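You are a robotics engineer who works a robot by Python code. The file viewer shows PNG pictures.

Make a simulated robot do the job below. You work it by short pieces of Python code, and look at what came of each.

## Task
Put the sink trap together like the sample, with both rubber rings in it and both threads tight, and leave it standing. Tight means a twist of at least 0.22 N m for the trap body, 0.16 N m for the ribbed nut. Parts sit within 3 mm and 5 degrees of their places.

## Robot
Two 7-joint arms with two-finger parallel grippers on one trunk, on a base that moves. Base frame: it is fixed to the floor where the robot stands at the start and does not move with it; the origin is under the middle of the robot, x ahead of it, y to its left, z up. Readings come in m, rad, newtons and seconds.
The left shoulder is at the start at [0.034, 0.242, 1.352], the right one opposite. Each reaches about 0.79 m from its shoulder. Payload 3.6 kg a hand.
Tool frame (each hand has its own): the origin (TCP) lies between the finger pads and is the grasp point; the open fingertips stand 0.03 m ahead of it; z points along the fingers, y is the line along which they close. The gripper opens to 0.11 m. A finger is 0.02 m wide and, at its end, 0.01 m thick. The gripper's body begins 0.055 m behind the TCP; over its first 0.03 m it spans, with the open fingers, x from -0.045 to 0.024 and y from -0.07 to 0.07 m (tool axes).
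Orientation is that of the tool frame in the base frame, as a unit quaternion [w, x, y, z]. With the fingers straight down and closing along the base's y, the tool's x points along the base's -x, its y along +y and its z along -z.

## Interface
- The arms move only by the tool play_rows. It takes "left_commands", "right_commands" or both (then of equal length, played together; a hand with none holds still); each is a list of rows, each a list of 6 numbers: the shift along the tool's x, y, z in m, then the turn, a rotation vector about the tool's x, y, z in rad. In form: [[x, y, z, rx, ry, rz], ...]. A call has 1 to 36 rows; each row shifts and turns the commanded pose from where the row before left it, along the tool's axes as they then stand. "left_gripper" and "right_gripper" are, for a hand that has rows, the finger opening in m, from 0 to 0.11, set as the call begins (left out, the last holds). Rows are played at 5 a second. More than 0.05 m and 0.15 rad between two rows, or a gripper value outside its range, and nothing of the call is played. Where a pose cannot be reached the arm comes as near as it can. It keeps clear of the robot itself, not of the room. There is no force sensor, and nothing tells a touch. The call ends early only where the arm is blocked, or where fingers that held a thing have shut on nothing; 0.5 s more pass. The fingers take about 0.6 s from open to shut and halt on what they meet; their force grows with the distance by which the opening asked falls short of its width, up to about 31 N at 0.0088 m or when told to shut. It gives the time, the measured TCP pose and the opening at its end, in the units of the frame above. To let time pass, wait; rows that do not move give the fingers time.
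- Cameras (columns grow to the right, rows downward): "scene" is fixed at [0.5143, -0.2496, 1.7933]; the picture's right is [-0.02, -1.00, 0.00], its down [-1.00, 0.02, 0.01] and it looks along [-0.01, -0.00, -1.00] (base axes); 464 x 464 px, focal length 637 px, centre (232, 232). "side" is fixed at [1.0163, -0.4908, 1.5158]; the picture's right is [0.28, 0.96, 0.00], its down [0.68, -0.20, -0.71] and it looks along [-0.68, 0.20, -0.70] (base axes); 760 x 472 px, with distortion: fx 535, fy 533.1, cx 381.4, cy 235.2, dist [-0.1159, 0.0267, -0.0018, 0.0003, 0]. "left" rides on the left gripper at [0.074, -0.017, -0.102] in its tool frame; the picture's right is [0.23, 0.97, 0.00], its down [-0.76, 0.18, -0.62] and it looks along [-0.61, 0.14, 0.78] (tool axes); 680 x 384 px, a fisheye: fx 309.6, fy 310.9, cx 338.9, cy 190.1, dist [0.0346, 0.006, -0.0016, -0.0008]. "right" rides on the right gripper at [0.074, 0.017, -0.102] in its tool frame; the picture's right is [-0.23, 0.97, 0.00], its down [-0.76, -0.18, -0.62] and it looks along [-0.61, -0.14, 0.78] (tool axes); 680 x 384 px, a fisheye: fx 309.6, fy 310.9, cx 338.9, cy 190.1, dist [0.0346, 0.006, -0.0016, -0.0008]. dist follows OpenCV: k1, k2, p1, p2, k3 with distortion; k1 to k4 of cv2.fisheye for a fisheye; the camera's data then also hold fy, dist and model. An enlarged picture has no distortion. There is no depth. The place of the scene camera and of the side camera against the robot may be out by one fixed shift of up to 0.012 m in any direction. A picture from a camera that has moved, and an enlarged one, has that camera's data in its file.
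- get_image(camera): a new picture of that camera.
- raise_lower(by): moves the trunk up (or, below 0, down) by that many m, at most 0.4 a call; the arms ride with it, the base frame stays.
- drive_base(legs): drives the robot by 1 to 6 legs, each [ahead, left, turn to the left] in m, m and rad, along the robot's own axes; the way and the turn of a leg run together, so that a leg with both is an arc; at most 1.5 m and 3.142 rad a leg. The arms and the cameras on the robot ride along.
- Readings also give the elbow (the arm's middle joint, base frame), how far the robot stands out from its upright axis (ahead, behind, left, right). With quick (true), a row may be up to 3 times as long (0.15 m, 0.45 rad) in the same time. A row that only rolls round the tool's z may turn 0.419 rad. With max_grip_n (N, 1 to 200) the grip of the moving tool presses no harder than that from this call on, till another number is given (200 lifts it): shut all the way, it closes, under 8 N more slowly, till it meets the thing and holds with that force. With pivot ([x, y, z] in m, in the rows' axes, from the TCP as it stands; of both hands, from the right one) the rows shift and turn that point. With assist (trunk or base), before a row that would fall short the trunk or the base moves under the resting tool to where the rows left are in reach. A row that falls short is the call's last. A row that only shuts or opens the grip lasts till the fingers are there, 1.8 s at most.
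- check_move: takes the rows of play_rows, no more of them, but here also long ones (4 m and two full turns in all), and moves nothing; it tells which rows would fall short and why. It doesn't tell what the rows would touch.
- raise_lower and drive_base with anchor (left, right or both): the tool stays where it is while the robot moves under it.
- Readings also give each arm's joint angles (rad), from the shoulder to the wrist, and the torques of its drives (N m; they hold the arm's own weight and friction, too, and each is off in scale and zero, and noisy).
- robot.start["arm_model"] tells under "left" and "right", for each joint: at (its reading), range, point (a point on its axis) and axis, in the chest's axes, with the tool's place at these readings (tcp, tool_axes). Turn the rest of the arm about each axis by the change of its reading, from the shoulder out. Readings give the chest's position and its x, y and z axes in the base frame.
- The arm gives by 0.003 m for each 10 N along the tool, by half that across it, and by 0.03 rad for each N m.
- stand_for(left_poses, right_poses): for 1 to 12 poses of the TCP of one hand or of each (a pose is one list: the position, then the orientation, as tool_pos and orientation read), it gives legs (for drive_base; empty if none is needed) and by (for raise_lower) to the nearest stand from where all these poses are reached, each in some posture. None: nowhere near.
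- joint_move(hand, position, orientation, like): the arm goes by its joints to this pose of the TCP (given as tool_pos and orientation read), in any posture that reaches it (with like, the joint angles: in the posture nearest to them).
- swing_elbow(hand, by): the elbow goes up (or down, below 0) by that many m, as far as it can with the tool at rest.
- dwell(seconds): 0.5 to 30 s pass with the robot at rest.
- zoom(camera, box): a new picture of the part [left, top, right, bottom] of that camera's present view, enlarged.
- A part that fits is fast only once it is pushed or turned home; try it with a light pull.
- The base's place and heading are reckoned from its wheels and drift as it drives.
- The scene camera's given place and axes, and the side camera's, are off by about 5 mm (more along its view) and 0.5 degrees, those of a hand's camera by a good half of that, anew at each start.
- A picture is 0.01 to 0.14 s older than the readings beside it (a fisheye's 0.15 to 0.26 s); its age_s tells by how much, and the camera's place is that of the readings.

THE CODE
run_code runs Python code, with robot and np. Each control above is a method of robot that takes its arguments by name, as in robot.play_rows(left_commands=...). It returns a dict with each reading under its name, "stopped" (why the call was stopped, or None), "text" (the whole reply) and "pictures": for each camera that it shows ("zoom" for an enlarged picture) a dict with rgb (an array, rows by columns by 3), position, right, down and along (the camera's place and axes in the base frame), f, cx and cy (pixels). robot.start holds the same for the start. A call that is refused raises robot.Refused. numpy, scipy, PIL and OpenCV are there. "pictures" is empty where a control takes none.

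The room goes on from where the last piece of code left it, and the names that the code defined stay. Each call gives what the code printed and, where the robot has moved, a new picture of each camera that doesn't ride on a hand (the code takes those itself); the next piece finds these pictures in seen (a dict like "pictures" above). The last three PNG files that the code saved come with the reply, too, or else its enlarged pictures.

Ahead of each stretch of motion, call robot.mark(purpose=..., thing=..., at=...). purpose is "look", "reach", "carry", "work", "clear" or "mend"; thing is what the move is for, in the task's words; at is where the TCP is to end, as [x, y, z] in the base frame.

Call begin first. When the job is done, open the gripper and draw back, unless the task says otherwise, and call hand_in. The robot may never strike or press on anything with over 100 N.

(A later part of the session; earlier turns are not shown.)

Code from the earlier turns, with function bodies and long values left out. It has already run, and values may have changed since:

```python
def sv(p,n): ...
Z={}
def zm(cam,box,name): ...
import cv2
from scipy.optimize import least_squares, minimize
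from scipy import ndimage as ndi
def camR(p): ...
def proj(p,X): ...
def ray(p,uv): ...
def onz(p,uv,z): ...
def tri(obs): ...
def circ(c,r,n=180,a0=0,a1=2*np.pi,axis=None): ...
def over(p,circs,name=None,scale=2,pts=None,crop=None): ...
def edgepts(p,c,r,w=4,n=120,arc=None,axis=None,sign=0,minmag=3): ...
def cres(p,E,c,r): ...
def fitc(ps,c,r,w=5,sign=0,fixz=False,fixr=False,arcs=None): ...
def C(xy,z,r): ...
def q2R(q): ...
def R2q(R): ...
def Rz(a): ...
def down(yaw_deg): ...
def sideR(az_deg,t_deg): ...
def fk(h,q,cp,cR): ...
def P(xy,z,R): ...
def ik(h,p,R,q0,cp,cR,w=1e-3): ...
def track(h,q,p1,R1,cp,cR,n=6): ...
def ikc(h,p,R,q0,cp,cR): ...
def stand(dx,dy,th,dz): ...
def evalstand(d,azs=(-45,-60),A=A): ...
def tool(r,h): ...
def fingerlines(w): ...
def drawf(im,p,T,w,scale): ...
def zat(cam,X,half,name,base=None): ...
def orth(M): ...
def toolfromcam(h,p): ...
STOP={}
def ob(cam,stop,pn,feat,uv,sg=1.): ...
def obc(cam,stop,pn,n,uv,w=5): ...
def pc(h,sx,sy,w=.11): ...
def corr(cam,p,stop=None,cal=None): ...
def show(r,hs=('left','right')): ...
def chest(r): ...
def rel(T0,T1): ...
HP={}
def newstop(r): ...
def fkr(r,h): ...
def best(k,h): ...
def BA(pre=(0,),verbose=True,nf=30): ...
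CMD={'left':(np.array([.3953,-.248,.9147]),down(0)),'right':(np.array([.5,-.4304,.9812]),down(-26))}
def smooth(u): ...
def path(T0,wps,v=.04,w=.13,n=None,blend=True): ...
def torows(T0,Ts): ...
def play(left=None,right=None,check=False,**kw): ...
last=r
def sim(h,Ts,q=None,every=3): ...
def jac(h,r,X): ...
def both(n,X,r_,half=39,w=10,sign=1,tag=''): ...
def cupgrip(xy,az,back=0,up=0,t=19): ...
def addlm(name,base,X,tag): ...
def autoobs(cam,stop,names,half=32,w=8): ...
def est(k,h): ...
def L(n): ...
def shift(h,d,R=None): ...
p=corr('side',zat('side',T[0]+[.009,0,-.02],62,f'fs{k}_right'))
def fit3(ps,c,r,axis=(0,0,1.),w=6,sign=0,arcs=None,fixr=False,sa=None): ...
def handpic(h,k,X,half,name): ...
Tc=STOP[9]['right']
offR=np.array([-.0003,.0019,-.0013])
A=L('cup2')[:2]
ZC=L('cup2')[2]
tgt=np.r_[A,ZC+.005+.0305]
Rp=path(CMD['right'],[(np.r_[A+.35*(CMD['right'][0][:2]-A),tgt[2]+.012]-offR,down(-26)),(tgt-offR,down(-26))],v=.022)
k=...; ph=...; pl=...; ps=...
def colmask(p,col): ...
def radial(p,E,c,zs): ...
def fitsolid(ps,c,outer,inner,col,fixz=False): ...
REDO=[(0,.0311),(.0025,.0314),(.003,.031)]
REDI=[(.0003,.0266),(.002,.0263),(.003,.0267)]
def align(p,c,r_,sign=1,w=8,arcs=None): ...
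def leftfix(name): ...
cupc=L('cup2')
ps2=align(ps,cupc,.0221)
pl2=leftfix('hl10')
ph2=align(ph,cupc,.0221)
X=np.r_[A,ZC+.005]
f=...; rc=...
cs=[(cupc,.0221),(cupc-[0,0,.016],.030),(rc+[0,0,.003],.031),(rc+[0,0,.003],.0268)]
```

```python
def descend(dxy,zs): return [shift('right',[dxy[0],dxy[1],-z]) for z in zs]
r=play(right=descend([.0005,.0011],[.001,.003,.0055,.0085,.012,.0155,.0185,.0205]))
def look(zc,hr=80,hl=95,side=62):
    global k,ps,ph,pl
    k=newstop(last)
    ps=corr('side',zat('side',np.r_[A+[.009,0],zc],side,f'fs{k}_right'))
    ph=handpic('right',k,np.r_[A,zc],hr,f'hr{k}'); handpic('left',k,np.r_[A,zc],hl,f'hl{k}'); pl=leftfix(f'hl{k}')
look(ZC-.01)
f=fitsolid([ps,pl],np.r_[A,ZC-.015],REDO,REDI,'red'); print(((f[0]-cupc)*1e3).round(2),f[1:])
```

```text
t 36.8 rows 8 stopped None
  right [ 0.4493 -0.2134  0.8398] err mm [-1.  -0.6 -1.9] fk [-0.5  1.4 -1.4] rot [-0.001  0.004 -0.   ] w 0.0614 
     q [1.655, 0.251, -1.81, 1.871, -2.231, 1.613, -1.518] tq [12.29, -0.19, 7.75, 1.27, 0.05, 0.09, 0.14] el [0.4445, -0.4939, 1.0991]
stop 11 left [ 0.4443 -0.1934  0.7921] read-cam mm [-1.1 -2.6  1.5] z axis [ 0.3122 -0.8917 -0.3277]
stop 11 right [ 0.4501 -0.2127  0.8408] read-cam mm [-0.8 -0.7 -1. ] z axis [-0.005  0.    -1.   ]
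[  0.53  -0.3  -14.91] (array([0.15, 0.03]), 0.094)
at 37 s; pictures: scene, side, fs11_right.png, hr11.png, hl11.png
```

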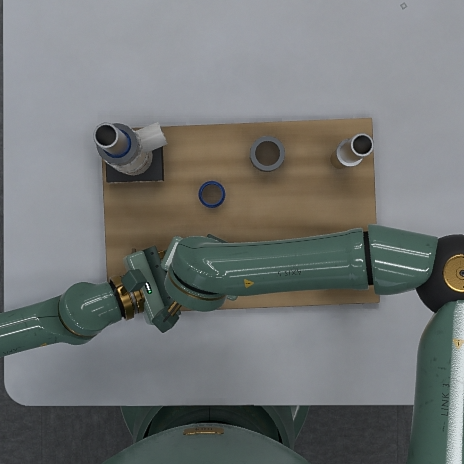

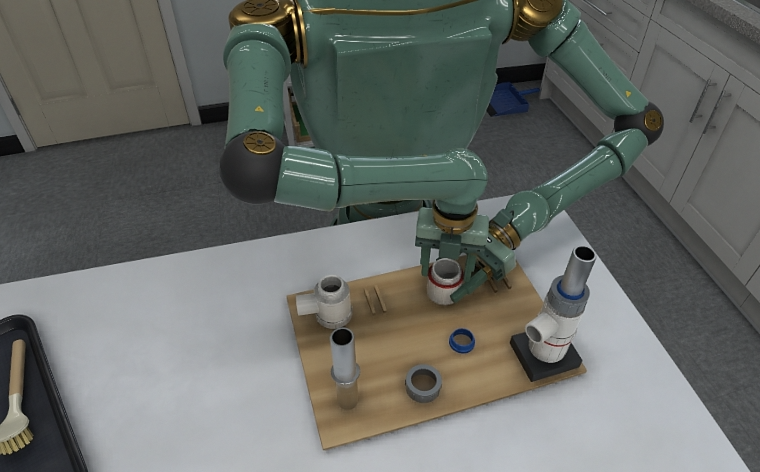

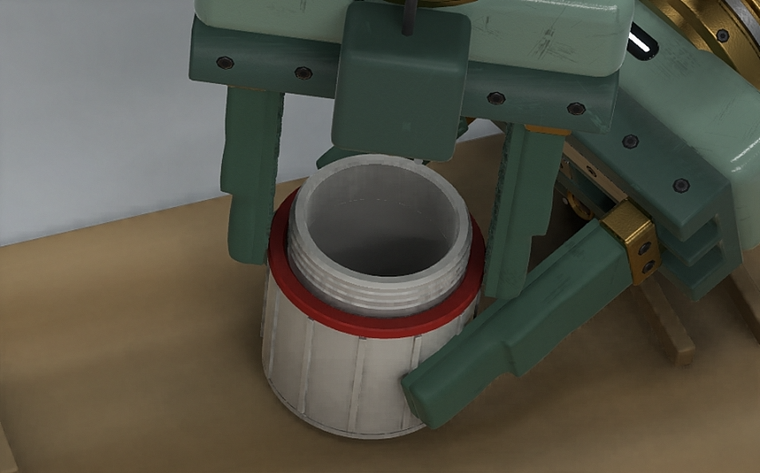

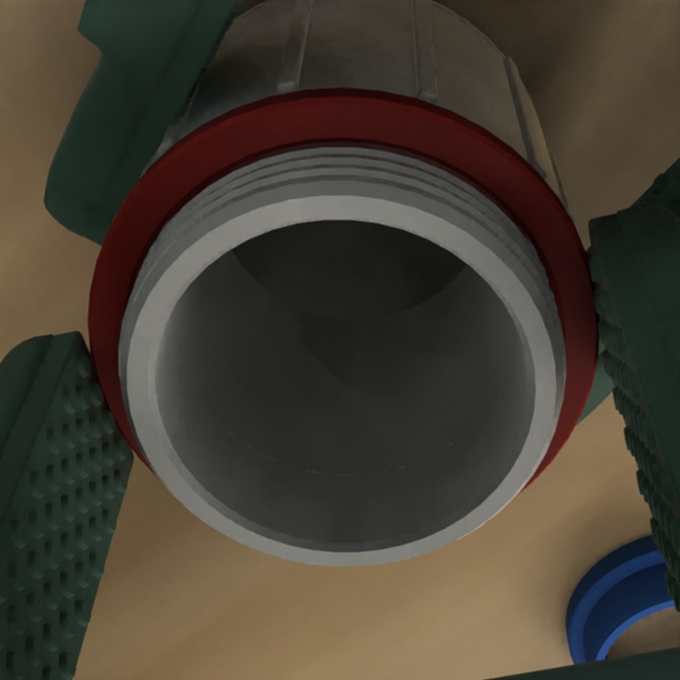

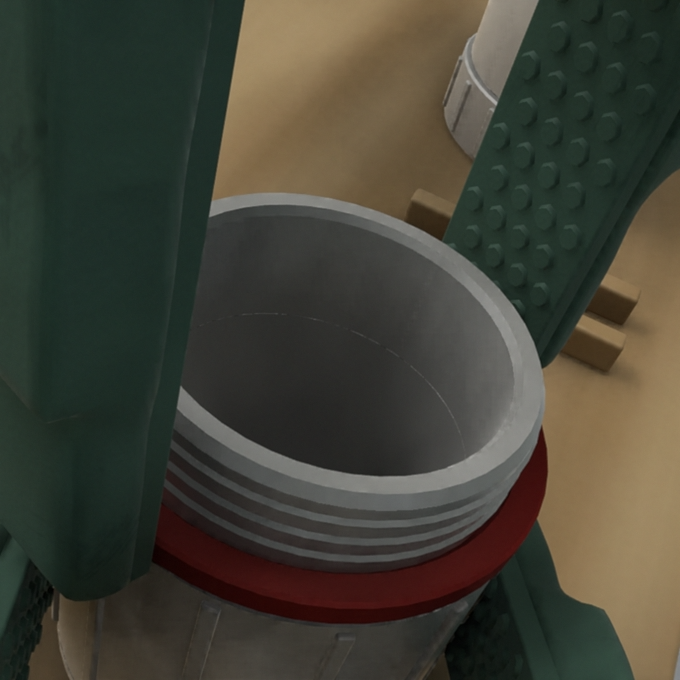

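```python
pb=corr('scene',zm('scene',[305,225,385,305],'t_body11'))
sp=onz(corr('scene',Z['t_body']),[(406,182),(394,308)],.7606+.038).mean(0)-L('body'); spaz=np.degrees(np.arctan2(sp[1],sp[0]))+2.45; print('spout az',spaz)
offR=np.array([-.0002,.0010,-.0013])
robot.mark(purpose='clear',thing='red rubber ring',at=[float(A[0]),float(A[1]),.88])
r=play(right=[shift('right',[0,0,-.001])]*2,right_gripper=0.078,max_grip_n=200)
B=L('body2'); BG=np.r_[B[:2],B[2]-.0812+.075]; YB=spaz
robot.mark(purpose='reach',thing='trap body',at=[float(v) for v in BG])
if r['right_gripper_width']>.07:
    Rp=path(CMD['right'],[shift('right',[0,0,.035]),(np.r_[A*.6+B[:2]*.4,.915],down(-55)),(np.r_[B[:2],.895]-offR,down(YB)),(np.r_[B[:2],.868]-offR,down(YB))],v=.025)
    print(play(right=Rp,check=True)['text'])
    r=play(right=Rp); k=newstop(r)
    ph=handpic('right',k,B,80,f'hr{k}'); f=fitc([ph],B,.0168,sign=1,fixz=True,w=10); print(f, 'body - tool',((f[0]-STOP[k]['right'][0])*1e3).round(1))
    both('cup',cupc,.0221,tag='12')
```

```text
spout az -96.19328244618869
t 37.4 rows 2 stopped None
  right [ 0.4504 -0.2132  0.8407] err mm [ 0.1 -0.4  0. ] fk [-0.3  0.8  0.4] rot [ 0.003  0.005 -0.   ] w 0.0774 
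     q [1.655, 0.255, -1.808, 1.873, -2.229, 1.611, -1.518] tq [11.2, -1.68, 7.68, 0.48, -0.33, -0.67, 0.11] el [0.4466, -0.4947, 1.1]
every row is in reach
t 40.6 rows 14 stopped None
  right [ 0.4447 -0.4123  0.8687] err mm [ 0.4  1.6 -0.6] fk [-1.2  1.9 -1.3] rot [0.    0.    0.002] w 0.0786 
     q [1.587, 0.944, -1.67, 2.222, -2.33, 1.733, -0.702] tq [10.14, 0.43, 7.17, 1.6, -0.02, 0.05, 0.08] el [0.3375, -0.679, 1.1025]
stop 12 left [ 0.4442 -0.194   0.7924] read-cam mm [-1.  -1.2 -0.7] z axis [ 0.3137 -0.8913 -0.3274]
stop 12 right [ 0.4448 -0.4129  0.8689] read-cam mm [-0.1  0.6 -0.2] z axis [-0.001   0.0008 -1.    ]
(array([ 0.4445, -0.4121,  0.8417]), np.float64(0.01686), 0.068, [103]) body - tool [ -0.2   0.8 -27.2]
cup (array([ 0.45  , -0.2115,  0.8256]), np.float64(0.02213), 0.06, [120, 120])
at 41 s; pictures: scene, side, hr12.png, s_cup12.png, t_cup12.png
```

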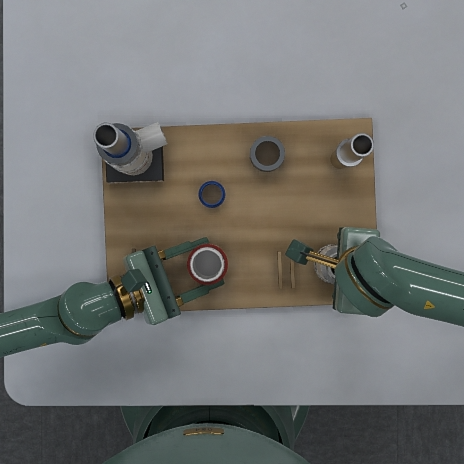

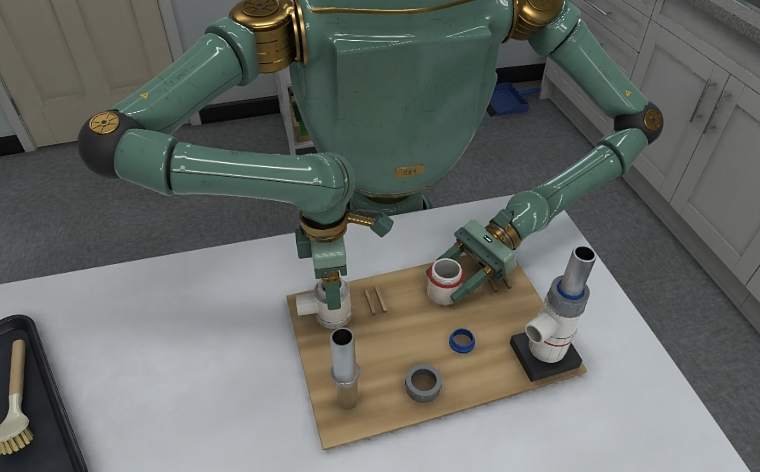

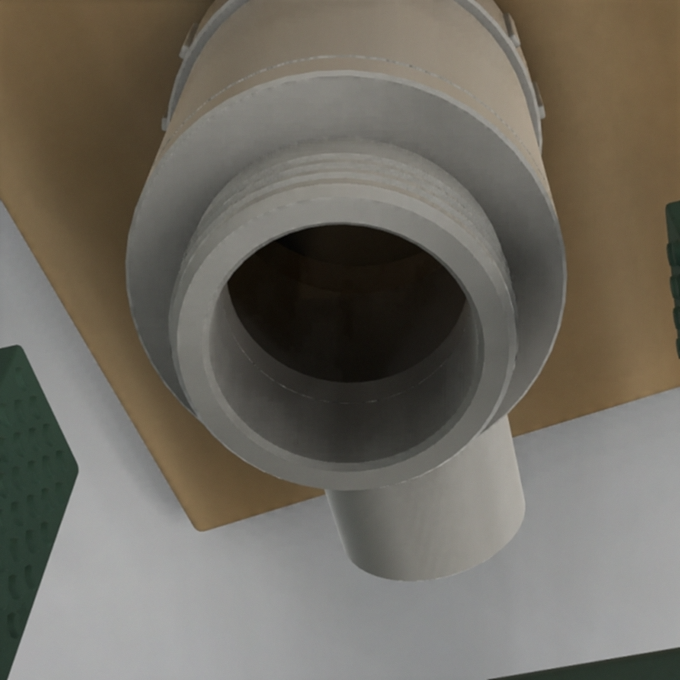

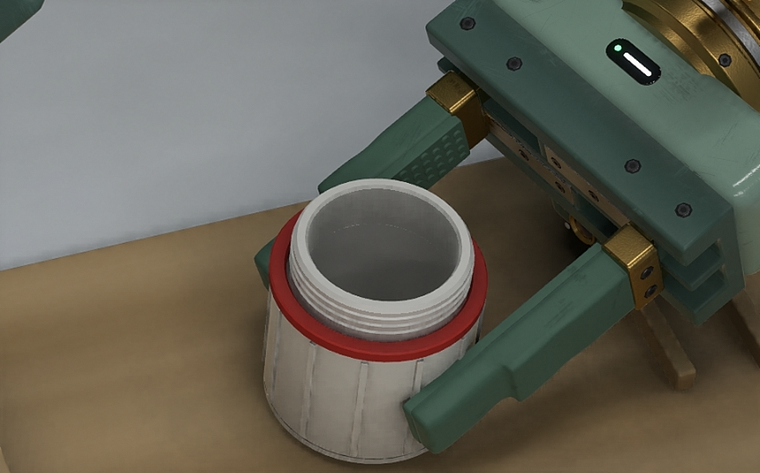

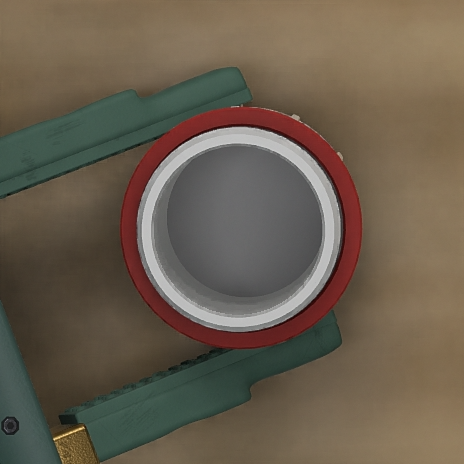

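```python
cupc=np.array([.4500,-.2115,.8255]); A=cupc[:2].copy(); ZC=cupc[2]
T=best(12,'right'); print(T[0])
r=play(right=path(CMD['right'],[shift('right',[-.0002,0,BG[2]-T[0][2]])],v=.012))
r=play(right=[CMD['right']],right_gripper=0.045)
k=newstop(r); ph0=handpic('right',k,B,110,f'hr{k}'); bodycmd=CMD['right'][0].copy(); kb=k
if .054<r['right_gripper_width']<.061:
    robot.mark(purpose='carry',thing='trap body',at=[float(A[0]),float(A[1]),.895])
    r=play(right=path(CMD['right'],[shift('right',[0,0,.04])],v=.012))
    k=newstop(r); ph=handpic('right',k,B+[0,0,.04],110,f'hr{k}')
    ps=corr('side',zat('side',B+[.009,0,.0],62,f'fs{k}_right'))
```

```text
[ 0.4442 -0.4124  0.8685]
t 42.1 rows 5 stopped None
  right [ 0.4445 -0.4131  0.8355] err mm [ 0.4  0.8 -0.7] fk [-1.3  0.8 -0.8] rot [0.    0.    0.003] w 0.0786 
     q [1.515, 0.932, -1.7, 2.185, -2.386, 1.667, -0.679] tq [9.57, 0.67, 7.05, 1.44, 0.0, -0.01, 0.05] el [0.3379, -0.6756, 1.0853]
t 42.6 rows 1 stopped None
  right [ 0.4441 -0.413   0.835 ] err mm [ 0.   0.9 -1.2] fk [-0.7  0.9 -0.8] rot [0.    0.    0.003] w 0.0583 
     q [1.515, 0.932, -1.7, 2.185, -2.388, 1.665, -0.677] tq [9.97, 1.75, 7.05, 1.9, -0.05, 0.07, 0.13] el [0.3383, -0.6745, 1.0844]
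stop 13 left [ 0.4442 -0.194   0.7924] read-cam mm [-1.  -1.2 -0.7] z axis [ 0.3137 -0.8913 -0.3273]
stop 13 right [ 0.4444 -0.4139  0.8364] read-cam mm [-0.3  0.9 -1.4] z axis [-0.0009 -0.0001 -1.    ]
t 44.2 rows 6 stopped None
  right [ 0.4444 -0.4138  0.8761] err mm [ 0.3  0.1 -0.1] fk [-1.3  0.7 -0.4] rot [0.    0.    0.003] w 0.0583 
     q [1.602, 0.951, -1.66, 2.231, -2.318, 1.751, -0.71] tq [10.35, 0.17, 7.5, 1.08, 0.0, 0.14, 0.05] el [0.3373, -0.6808, 1.104]
stop 14 left [ 0.4442 -0.1941  0.7924] read-cam mm [-1.  -1.2 -0.7] z axis [ 0.3135 -0.8914 -0.3273]
stop 14 right [ 0.4448 -0.4127  0.8771] read-cam mm [-0.4 -1.1 -1. ] z axis [-0.0013  0.0009 -1.    ]
at 44 s; pictures: scene, side, hr13.png, hr14.png, fs14_right.png
```

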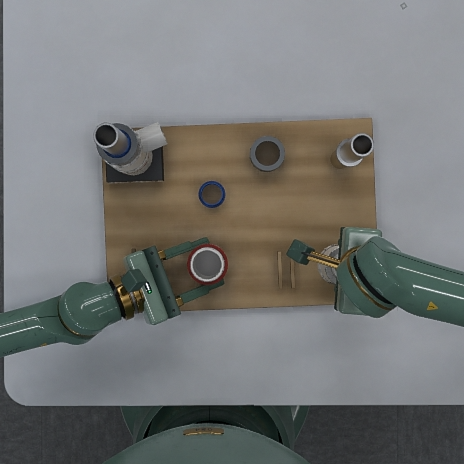

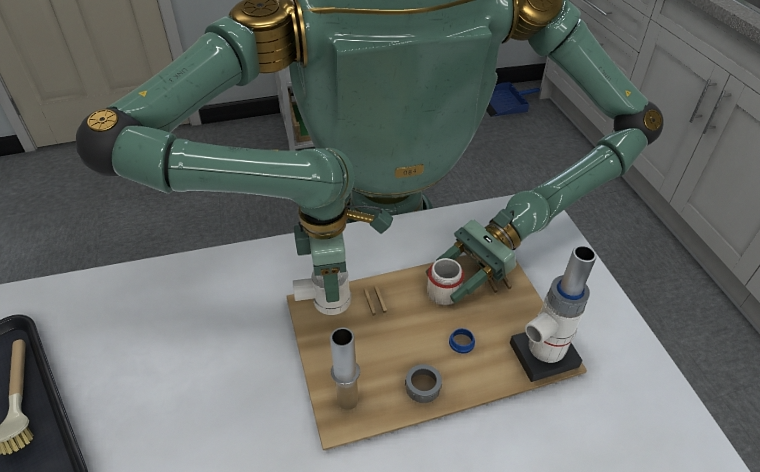

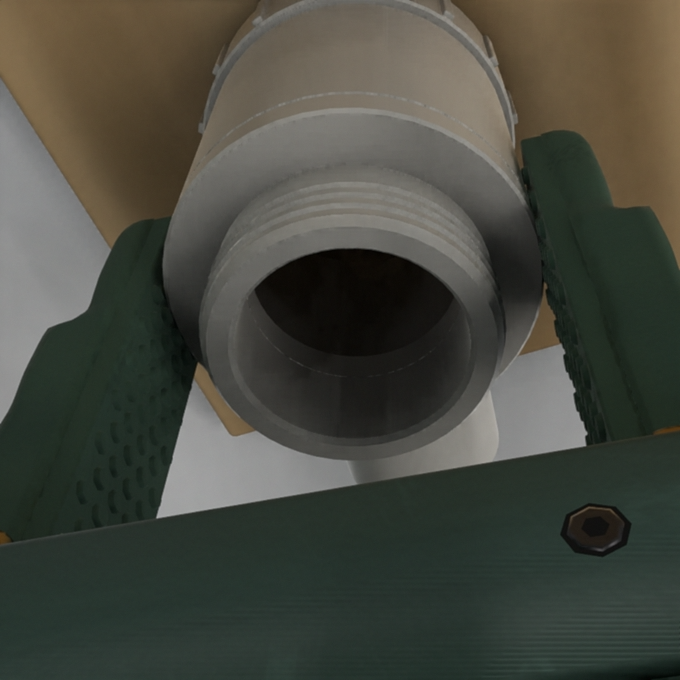

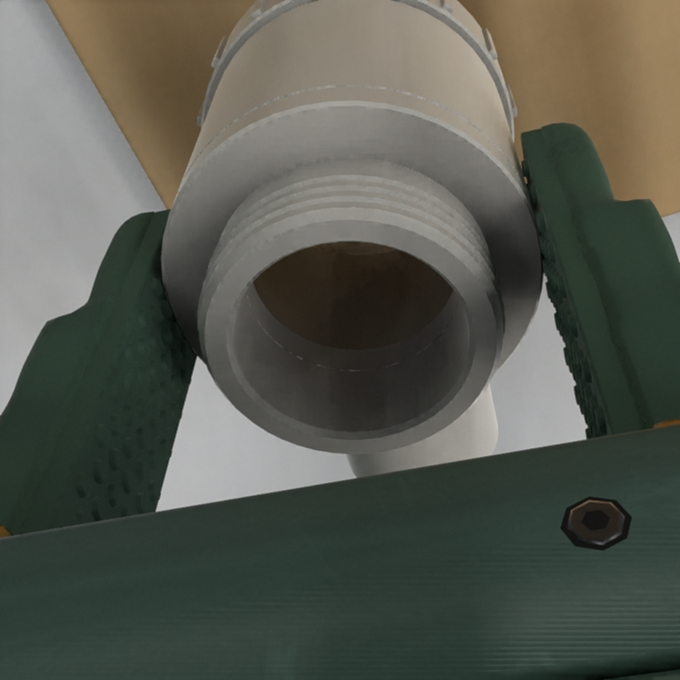

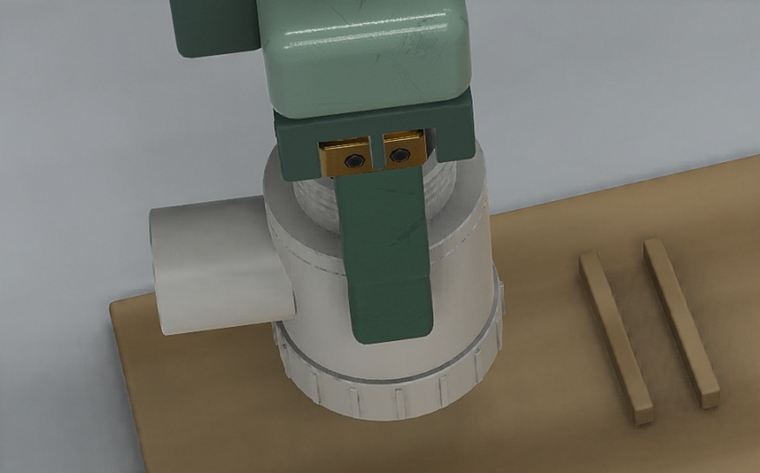

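```python
Tc=STOP[14]['right']
for nm,zt,rr,arc in[('shoulder',.008,.0293,None),('top outer',-.0062,.0203,None),('top inner',-.0055,.0165,None)]:
    f=fitc([ph],Tc[0]+Tc[1]@[0,0,zt],rr,w=6,fixz=True); print(nm,f[1:],(Tc[1].T@(f[0]-Tc[0])*1e3).round(2))
Y0=45
tgt=np.r_[A,ZC+.005+.075]
p0=CMD['right'][0]
Rp=path(CMD['right'],[(np.r_[p0[:2]*.8+A*.2,.915],down(-65)),(np.r_[p0[:2]*.2+A*.8,.922],down(10)),(tgt-offR,down(Y0))],v=.03,w=.14)
print(play(right=Rp,check=True)['text'])
r=play(right=Rp); print([l for l in r['text'].split('\n') if 'allow' in l])
look(ZC+.01,hl=120)
```

```text
shoulder (np.float64(0.02917), 0.089, [97]) [ 0.67 -0.07  8.  ]
top outer (np.float64(0.02072), 0.035, [112]) [-0.21 -0.06 -6.2 ]
top inner (np.float64(0.01689), 0.052, [115]) [ 0.04  0.08 -5.5 ]
every row is in reach
t 48.6 rows 20 stopped None
  right [ 0.4509 -0.2125  0.9054] err mm [ 0.7  0.  -1.4] fk [-0.3  0.4 -1.7] rot [ 0.001 -0.002 -0.001] w 0.0583 
     q [1.89, 0.243, -1.847, 1.922, -1.99, 1.546, -2.723] tq [13.26, 0.26, 8.01, -0.08, -0.04, 0.16, 0.12] el [0.4436, -0.4899, 1.1722]
["right joints allow a turn about the tool's z of: [6.283, -0.349]"]
stop 15 left [ 0.4442 -0.1943  0.7924] read-cam mm [-1.  -1.2 -0.7] z axis [ 0.3133 -0.8918 -0.3265]
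stop 15 right [ 0.451  -0.2117  0.907 ] read-cam mm [-0.1 -0.8 -1.6] z axis [ 0.0016 -0.     -1.    ]
at 49 s; pictures: scene, side, fs15_right.png, hr15.png, hl15.png
```

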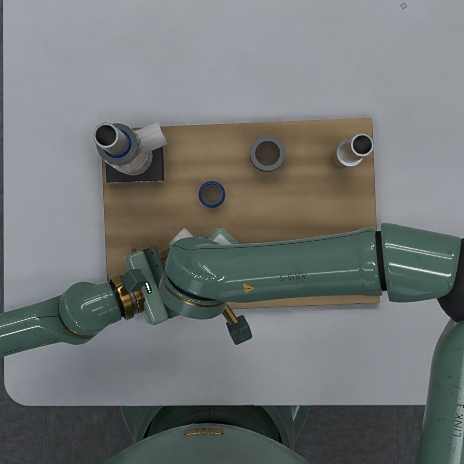

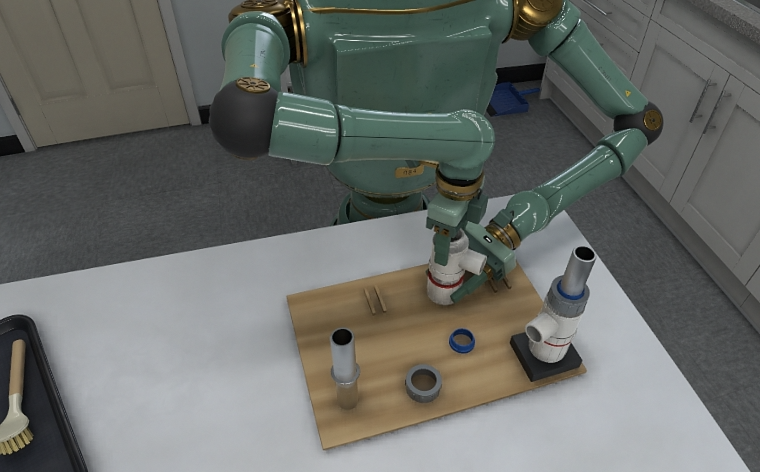

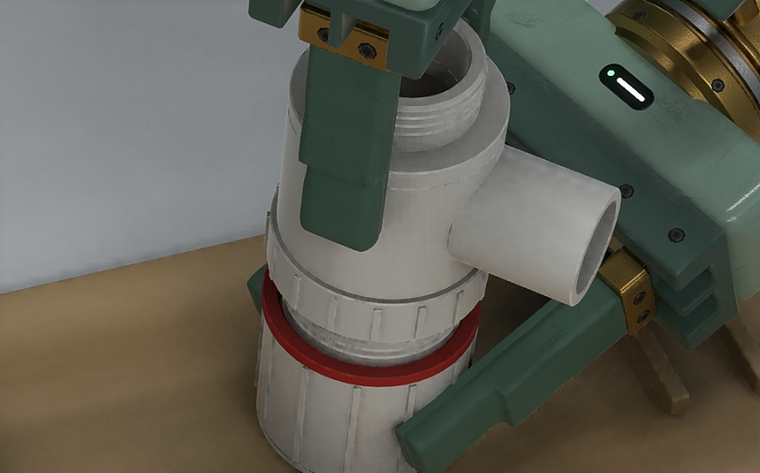

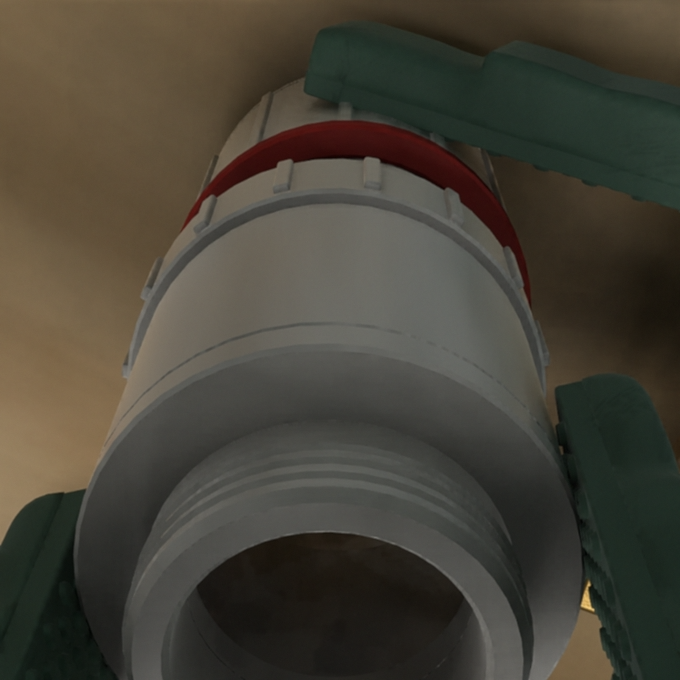

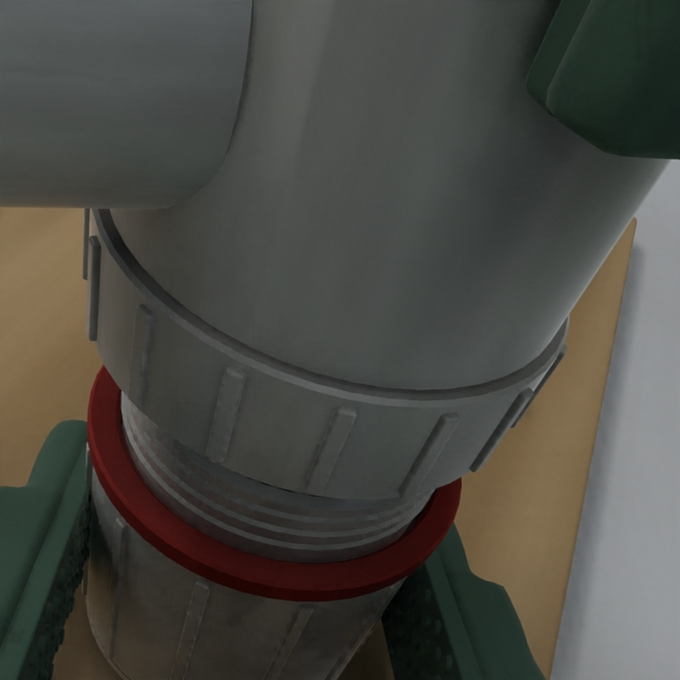

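```python
redc=fitc([corr('scene',Z['t_cup12'])],np.r_[A,ZC-.0135],.0313,w=8,fixz=True); print('red on cup',redc)
def leftfix(name):
    p=dict(corr('left',Z[name],6)); p['position']=p['position']+LSH; return p
LSH=cupc-L('cup2'); pl=leftfix('hl15')
def near(p,half=70):
    a=np.arctan2(*(p['position'][:2]-A)[::-1]); return (a-np.radians(half),a+np.radians(half))
print('red in left',fitc([pl],np.r_[redc[0][:2],ZC-.016],.0312,w=6,fixz=True,fixr=True,arcs=[near(pl,60)]))
print('red in side',fitc([ps],np.r_[redc[0][:2],ZC-.016],.0312,w=4,fixz=True,fixr=True,arcs=[near(ps,70)]))
X=np.r_[A+[.0003,-.0006],ZC+.005]
f=fitc([ps,pl],X,.031,w=5,arcs=[near(ps,75),near(pl,60)]); print('skirt bottom',((f[0]-cupc)*1e3).round(2),f[1:])
g=fitc([ps,pl],X+[0,0,.016],.0293,w=4,arcs=[near(ps,65),near(pl,55)]); print('skirt top',((g[0]-cupc)*1e3).round(2),g[1:])
cs=[(f[0],f[1]),(g[0],g[1]),(np.r_[redc[0][:2],ZC-.016],.0312),(f[0]+[0,0,.067],.0293)]
over(pl,cs,'a.png');over(ps,cs,'b.png',scale=3,crop=[230,0,640,473]);
```

```text
red on cup (array([ 0.4498, -0.2118,  0.812 ]), np.float64(0.03127), 0.023, [120])
red in left (array([ 0.45  , -0.212 ,  0.8095]), np.float64(0.0312), 0.042, [120])
red in side (array([ 0.4494, -0.2119,  0.8095]), np.float64(0.0312), 0.002, [120])
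skirt bottom [ 0.66 -0.64  4.96] (np.float64(0.03141), 0.086, [120, 39])
skirt top [ 0.73 -0.53 21.41] (np.float64(0.02991), 0.076, [120, 107])
at 49 s; pictures: a.png, b.png
```

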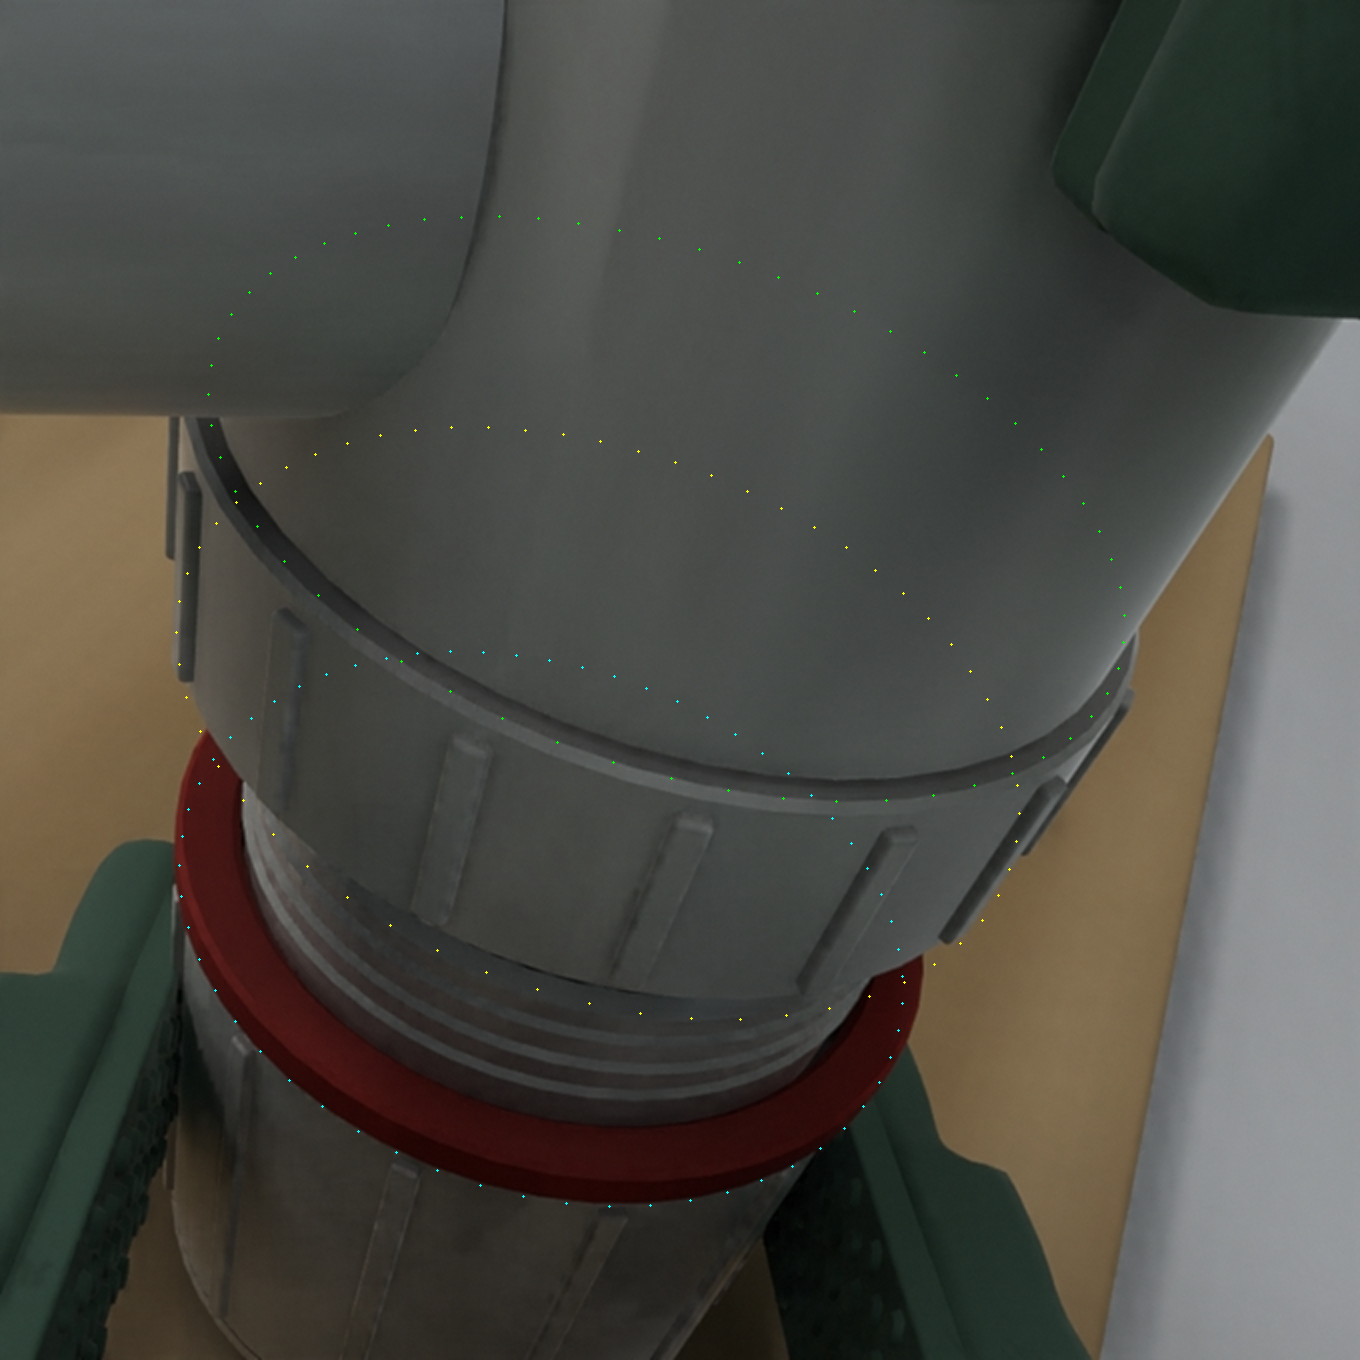

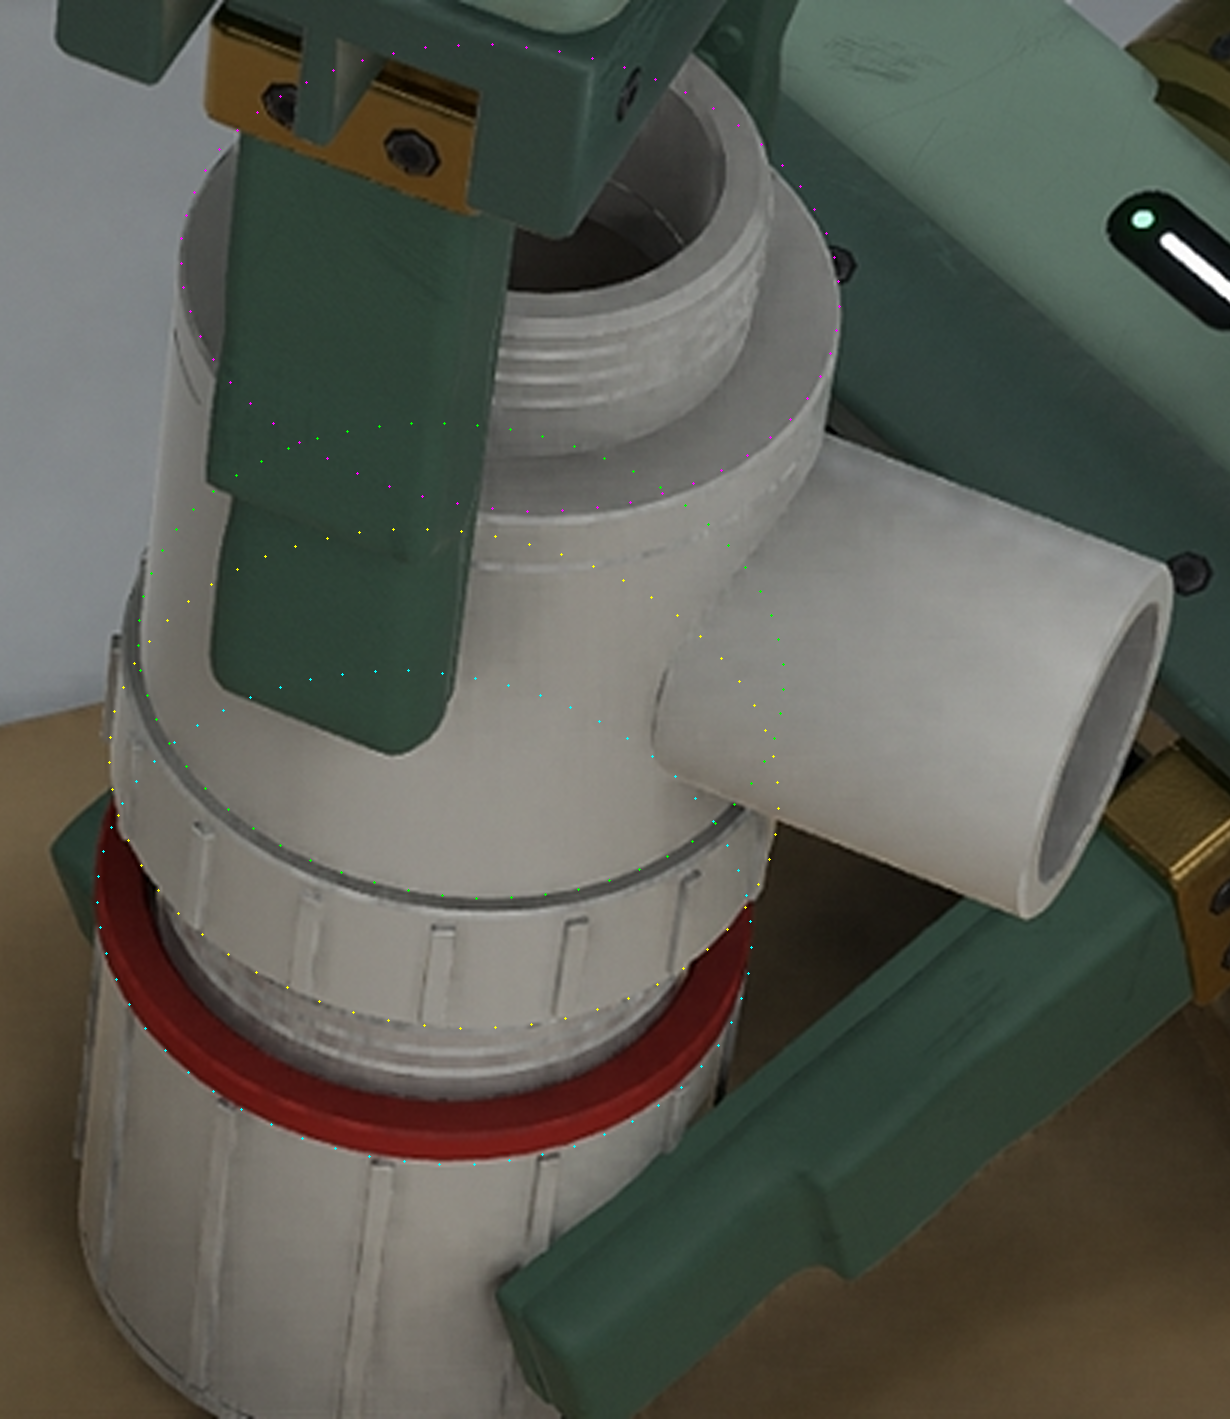

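```python
EL=np.array([(207,729),(243,782),(262,806),(380,897),(530,969),(600,986),(700,998),(790,995),(870,975),(922,957)])/2
ES=np.array([(122,838),(157,890),(230,961),(370,1017),(495,1029),(620,1003),(690,968),(750,907)])/3+[230,0]
s=least_squares(lambda x:np.r_[cres(pl,EL,x[:3],x[3]),cres(ps,ES,x[:3],x[3])],np.r_[X,.031],x_scale=1e-3); print((s.x[:3]-cupc)*1e3,s.x[3],s.fun.round(2))
EL=np.array([(187,931),(219,992),(290,1076),(400,1152),(523,1193),(610,1203),(730,1189),(820,1142),(885,1078),(908,1040)])/2
ES=np.array([(103,953),(143,1030),(214,1095),(304,1142),(405,1161),(505,1157),(600,1131),(683,1075),(730,1010)])/3+[230,0]
s=least_squares(lambda x:np.r_[cres(pl,EL,x[:3],x[3]),cres(ps,ES,x[:3],x[3])],np.r_[X,.031],x_scale=1e-3); print((s.x[:3]-cupc)*1e3,s.x[3],s.fun.round(2))
print(best(15,'right')[0]-cupc)
```

```text
[ 1.4384 -1.2197  6.3037] 0.03179065628226935 [-0.36 -0.26 -0.11 -0.19  0.19  0.1   0.03  0.04 -0.13  0.19 -0.05 -0.28  0.2  -0.06  0.07  0.07  0.3   0.25]
[ -0.3775  -0.721  -15.6914] 0.031385172627031624 [ 0.44  0.15  0.12  0.27  0.1  -0.   -0.12 -0.53 -0.09  0.51 -0.24 -0.01  0.09  0.4   0.04 -0.24 -0.23 -0.38 -0.29]
[ 0.0006 -0.0006  0.0803]
at 49 s; pictures: none, as the robot has not moved
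```

```python
r=play(right=descend([-.001,.00075],[.001,.003,.005,.007,.009,.0105]))
look(ZC+.005,hl=120)
def bodyz():
    T=best(k,'right'); print('tool rel cup rim mm',((T[0]-cupc)*1e3).round(2),'cmd',((CMD['right'][0]+offR-cupc)*1e3).round(2),'left tq',last['left_joint torques'])
bodyz()
```

```text
t 50.2 rows 6 stopped None
  right [ 0.4501 -0.211   0.8958] err mm [ 0.9  0.8 -0.5] fk [-0.5  0.3 -1.9] rot [ 0.001  0.003 -0.001] w 0.0583 
     q [1.869, 0.237, -1.861, 1.916, -2.005, 1.529, -2.71] tq [12.31, -0.13, 7.24, -0.46, -0.15, 0.07, 0.08] el [0.4458, -0.489, 1.1672]
stop 16 left [ 0.4444 -0.1943  0.7924] read-cam mm [-0.9 -1.1 -0.6] z axis [ 0.3131 -0.8916 -0.3272]
stop 16 right [ 0.4496 -0.2112  0.8952] read-cam mm [0.5 0.2 0.6] z axis [ 0.0011  0.0029 -1.    ]
tool rel cup rim mm [-0.53  0.3  69.64] cmd [-1.    0.75 69.5 ] left tq [8.62, 1.26, 3.92, 4.09, -0.35, 0.16, -0.04]
at 50 s; pictures: scene, side, fs16_right.png, hr16.png, hl16.png
```

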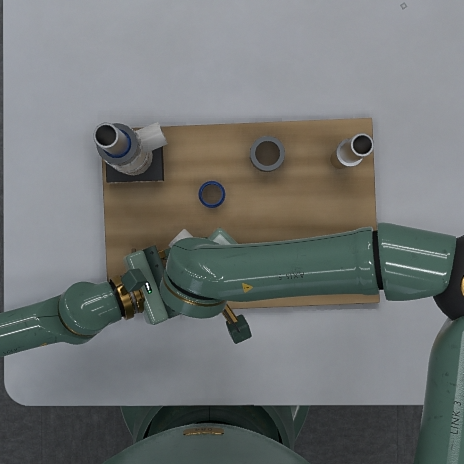

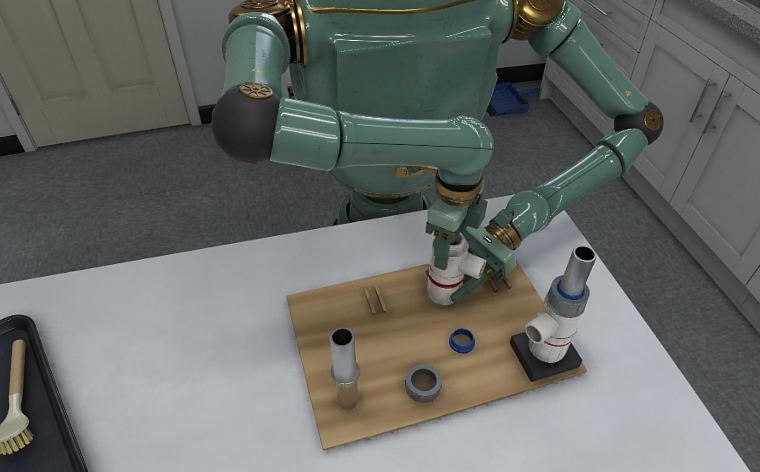

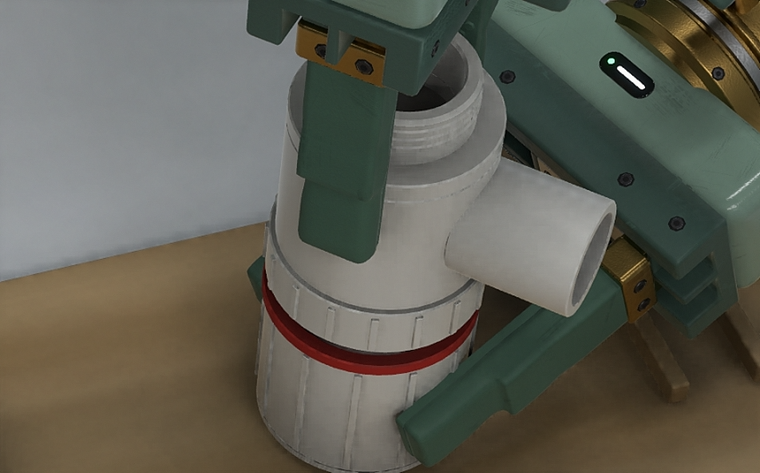

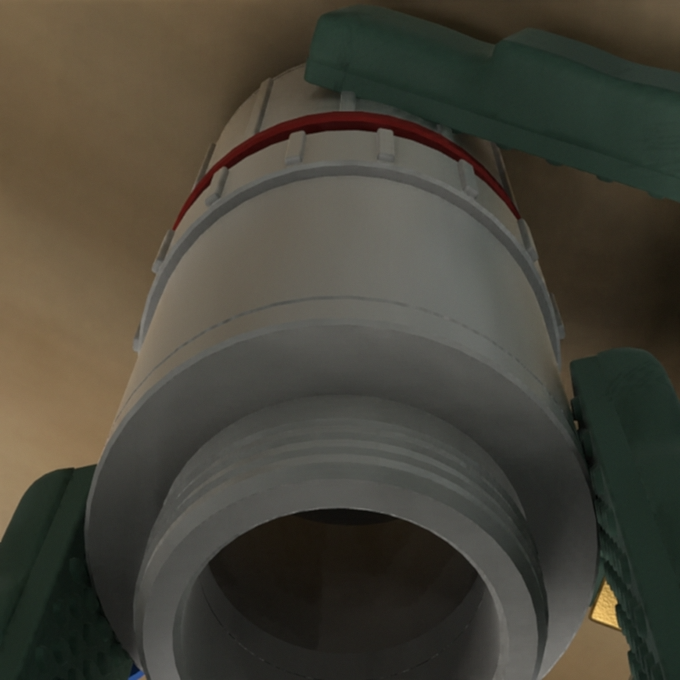

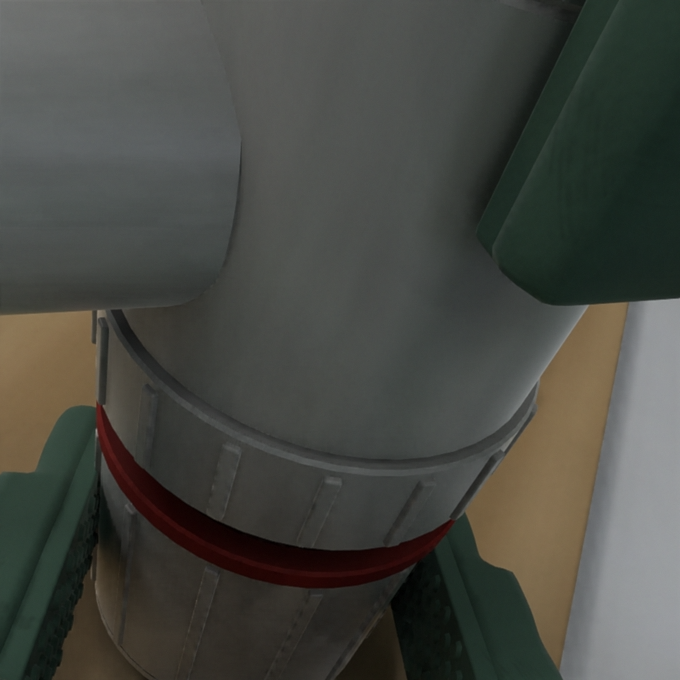

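```python
def zscan(p,r_,z0,z1,half=40,xy=None,sign=0,chan=None):
    img=ndi.gaussian_filter(p['rgb'].astype(float),(.8,.8,0)); zs=np.arange(z0,z1,.00005); a0,a1=near(p,half); xy=A if xy is None else xy
    V=[]
    for z in zs:
        q=proj(p,circ(np.r_[xy,z],r_,80,a0,a1)); V.append([ndi.map_coordinates(img[...,c],[q[:,1]-.5,q[:,0]-.5],order=1) for c in range(3)])
    g=np.gradient(np.median(np.array(V),2),axis=0); m=np.linalg.norm(g,axis=1) if sign==0 else sign*(g.mean(1) if chan is None else g[:,chan])
    return zs[m.argmax()]
def gap():
    z=zscan(pl,.0313,ZC-.0145,ZC+.001,sign=1,chan=1); print('skirt bottom rel rim mm: left',round((z-ZC)*1e3,2),'side',round((zscan(ps,.0313,ZC-.0145,ZC+.001,sign=1,chan=1)-ZC)*1e3,2)); return z-ZC
gap()
YAW=Y0
def screw(deg,dz,n=None,dxy=(0,0),step=.14):
    global YAW
    n=n or int(np.ceil(abs(np.radians(deg))/step)); p0=CMD['right'][0]
    out=[(p0+np.r_[dxy,-dz]*(i/n),down(YAW-deg*i/n)) for i in range(1,n+1)]; YAW-=deg; return out
robot.mark(purpose='work',thing='trap body',at=[float(A[0]),float(A[1]),.888])
T1=shift('right',[.0003,-.0002,-.0012]); c_=CMD['right']; CMD['right']=T1; Rp=[T1]+screw(120,.0008); CMD['right']=c_
r=play(right=Rp)
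look(ZC+.005,hl=120);bodyz();gap()
```

```text
skirt bottom rel rim mm: left -5.85 side -5.5
t 53.8 rows 16 stopped None
  right [ 0.4494 -0.2107  0.8937] err mm [-0.1  1.3 -0.6] fk [-0.  -0.9 -0.4] rot [-0.001 -0.004 -0.004] w 0.0583 
     q [1.637, 0.278, -1.62, 1.923, -2.307, 1.861, -0.771] tq [11.51, -0.13, 7.03, 0.46, -0.17, 0.02, 0.12] el [0.4461, -0.5017, 1.0975]
stop 17 left [ 0.4441 -0.1941  0.7924] read-cam mm [-0.9 -1.3 -0.7] z axis [ 0.3126 -0.8913 -0.3284]
stop 17 right [ 0.4503 -0.2119  0.895 ] read-cam mm [-0.9  1.2 -1.3] z axis [ 0.0049 -0.001  -1.    ]
tool rel cup rim mm [-0.27 -0.33 68.7 ] cmd [-0.7   0.55 67.5 ] left tq [9.08, 1.05, 3.65, 4.65, -0.25, -0.03, -0.01]
skirt bottom rel rim mm: left -7.15 side -6.5
at 54 s; pictures: scene, side, fs17_right.png, hr17.png, hl17.png
```

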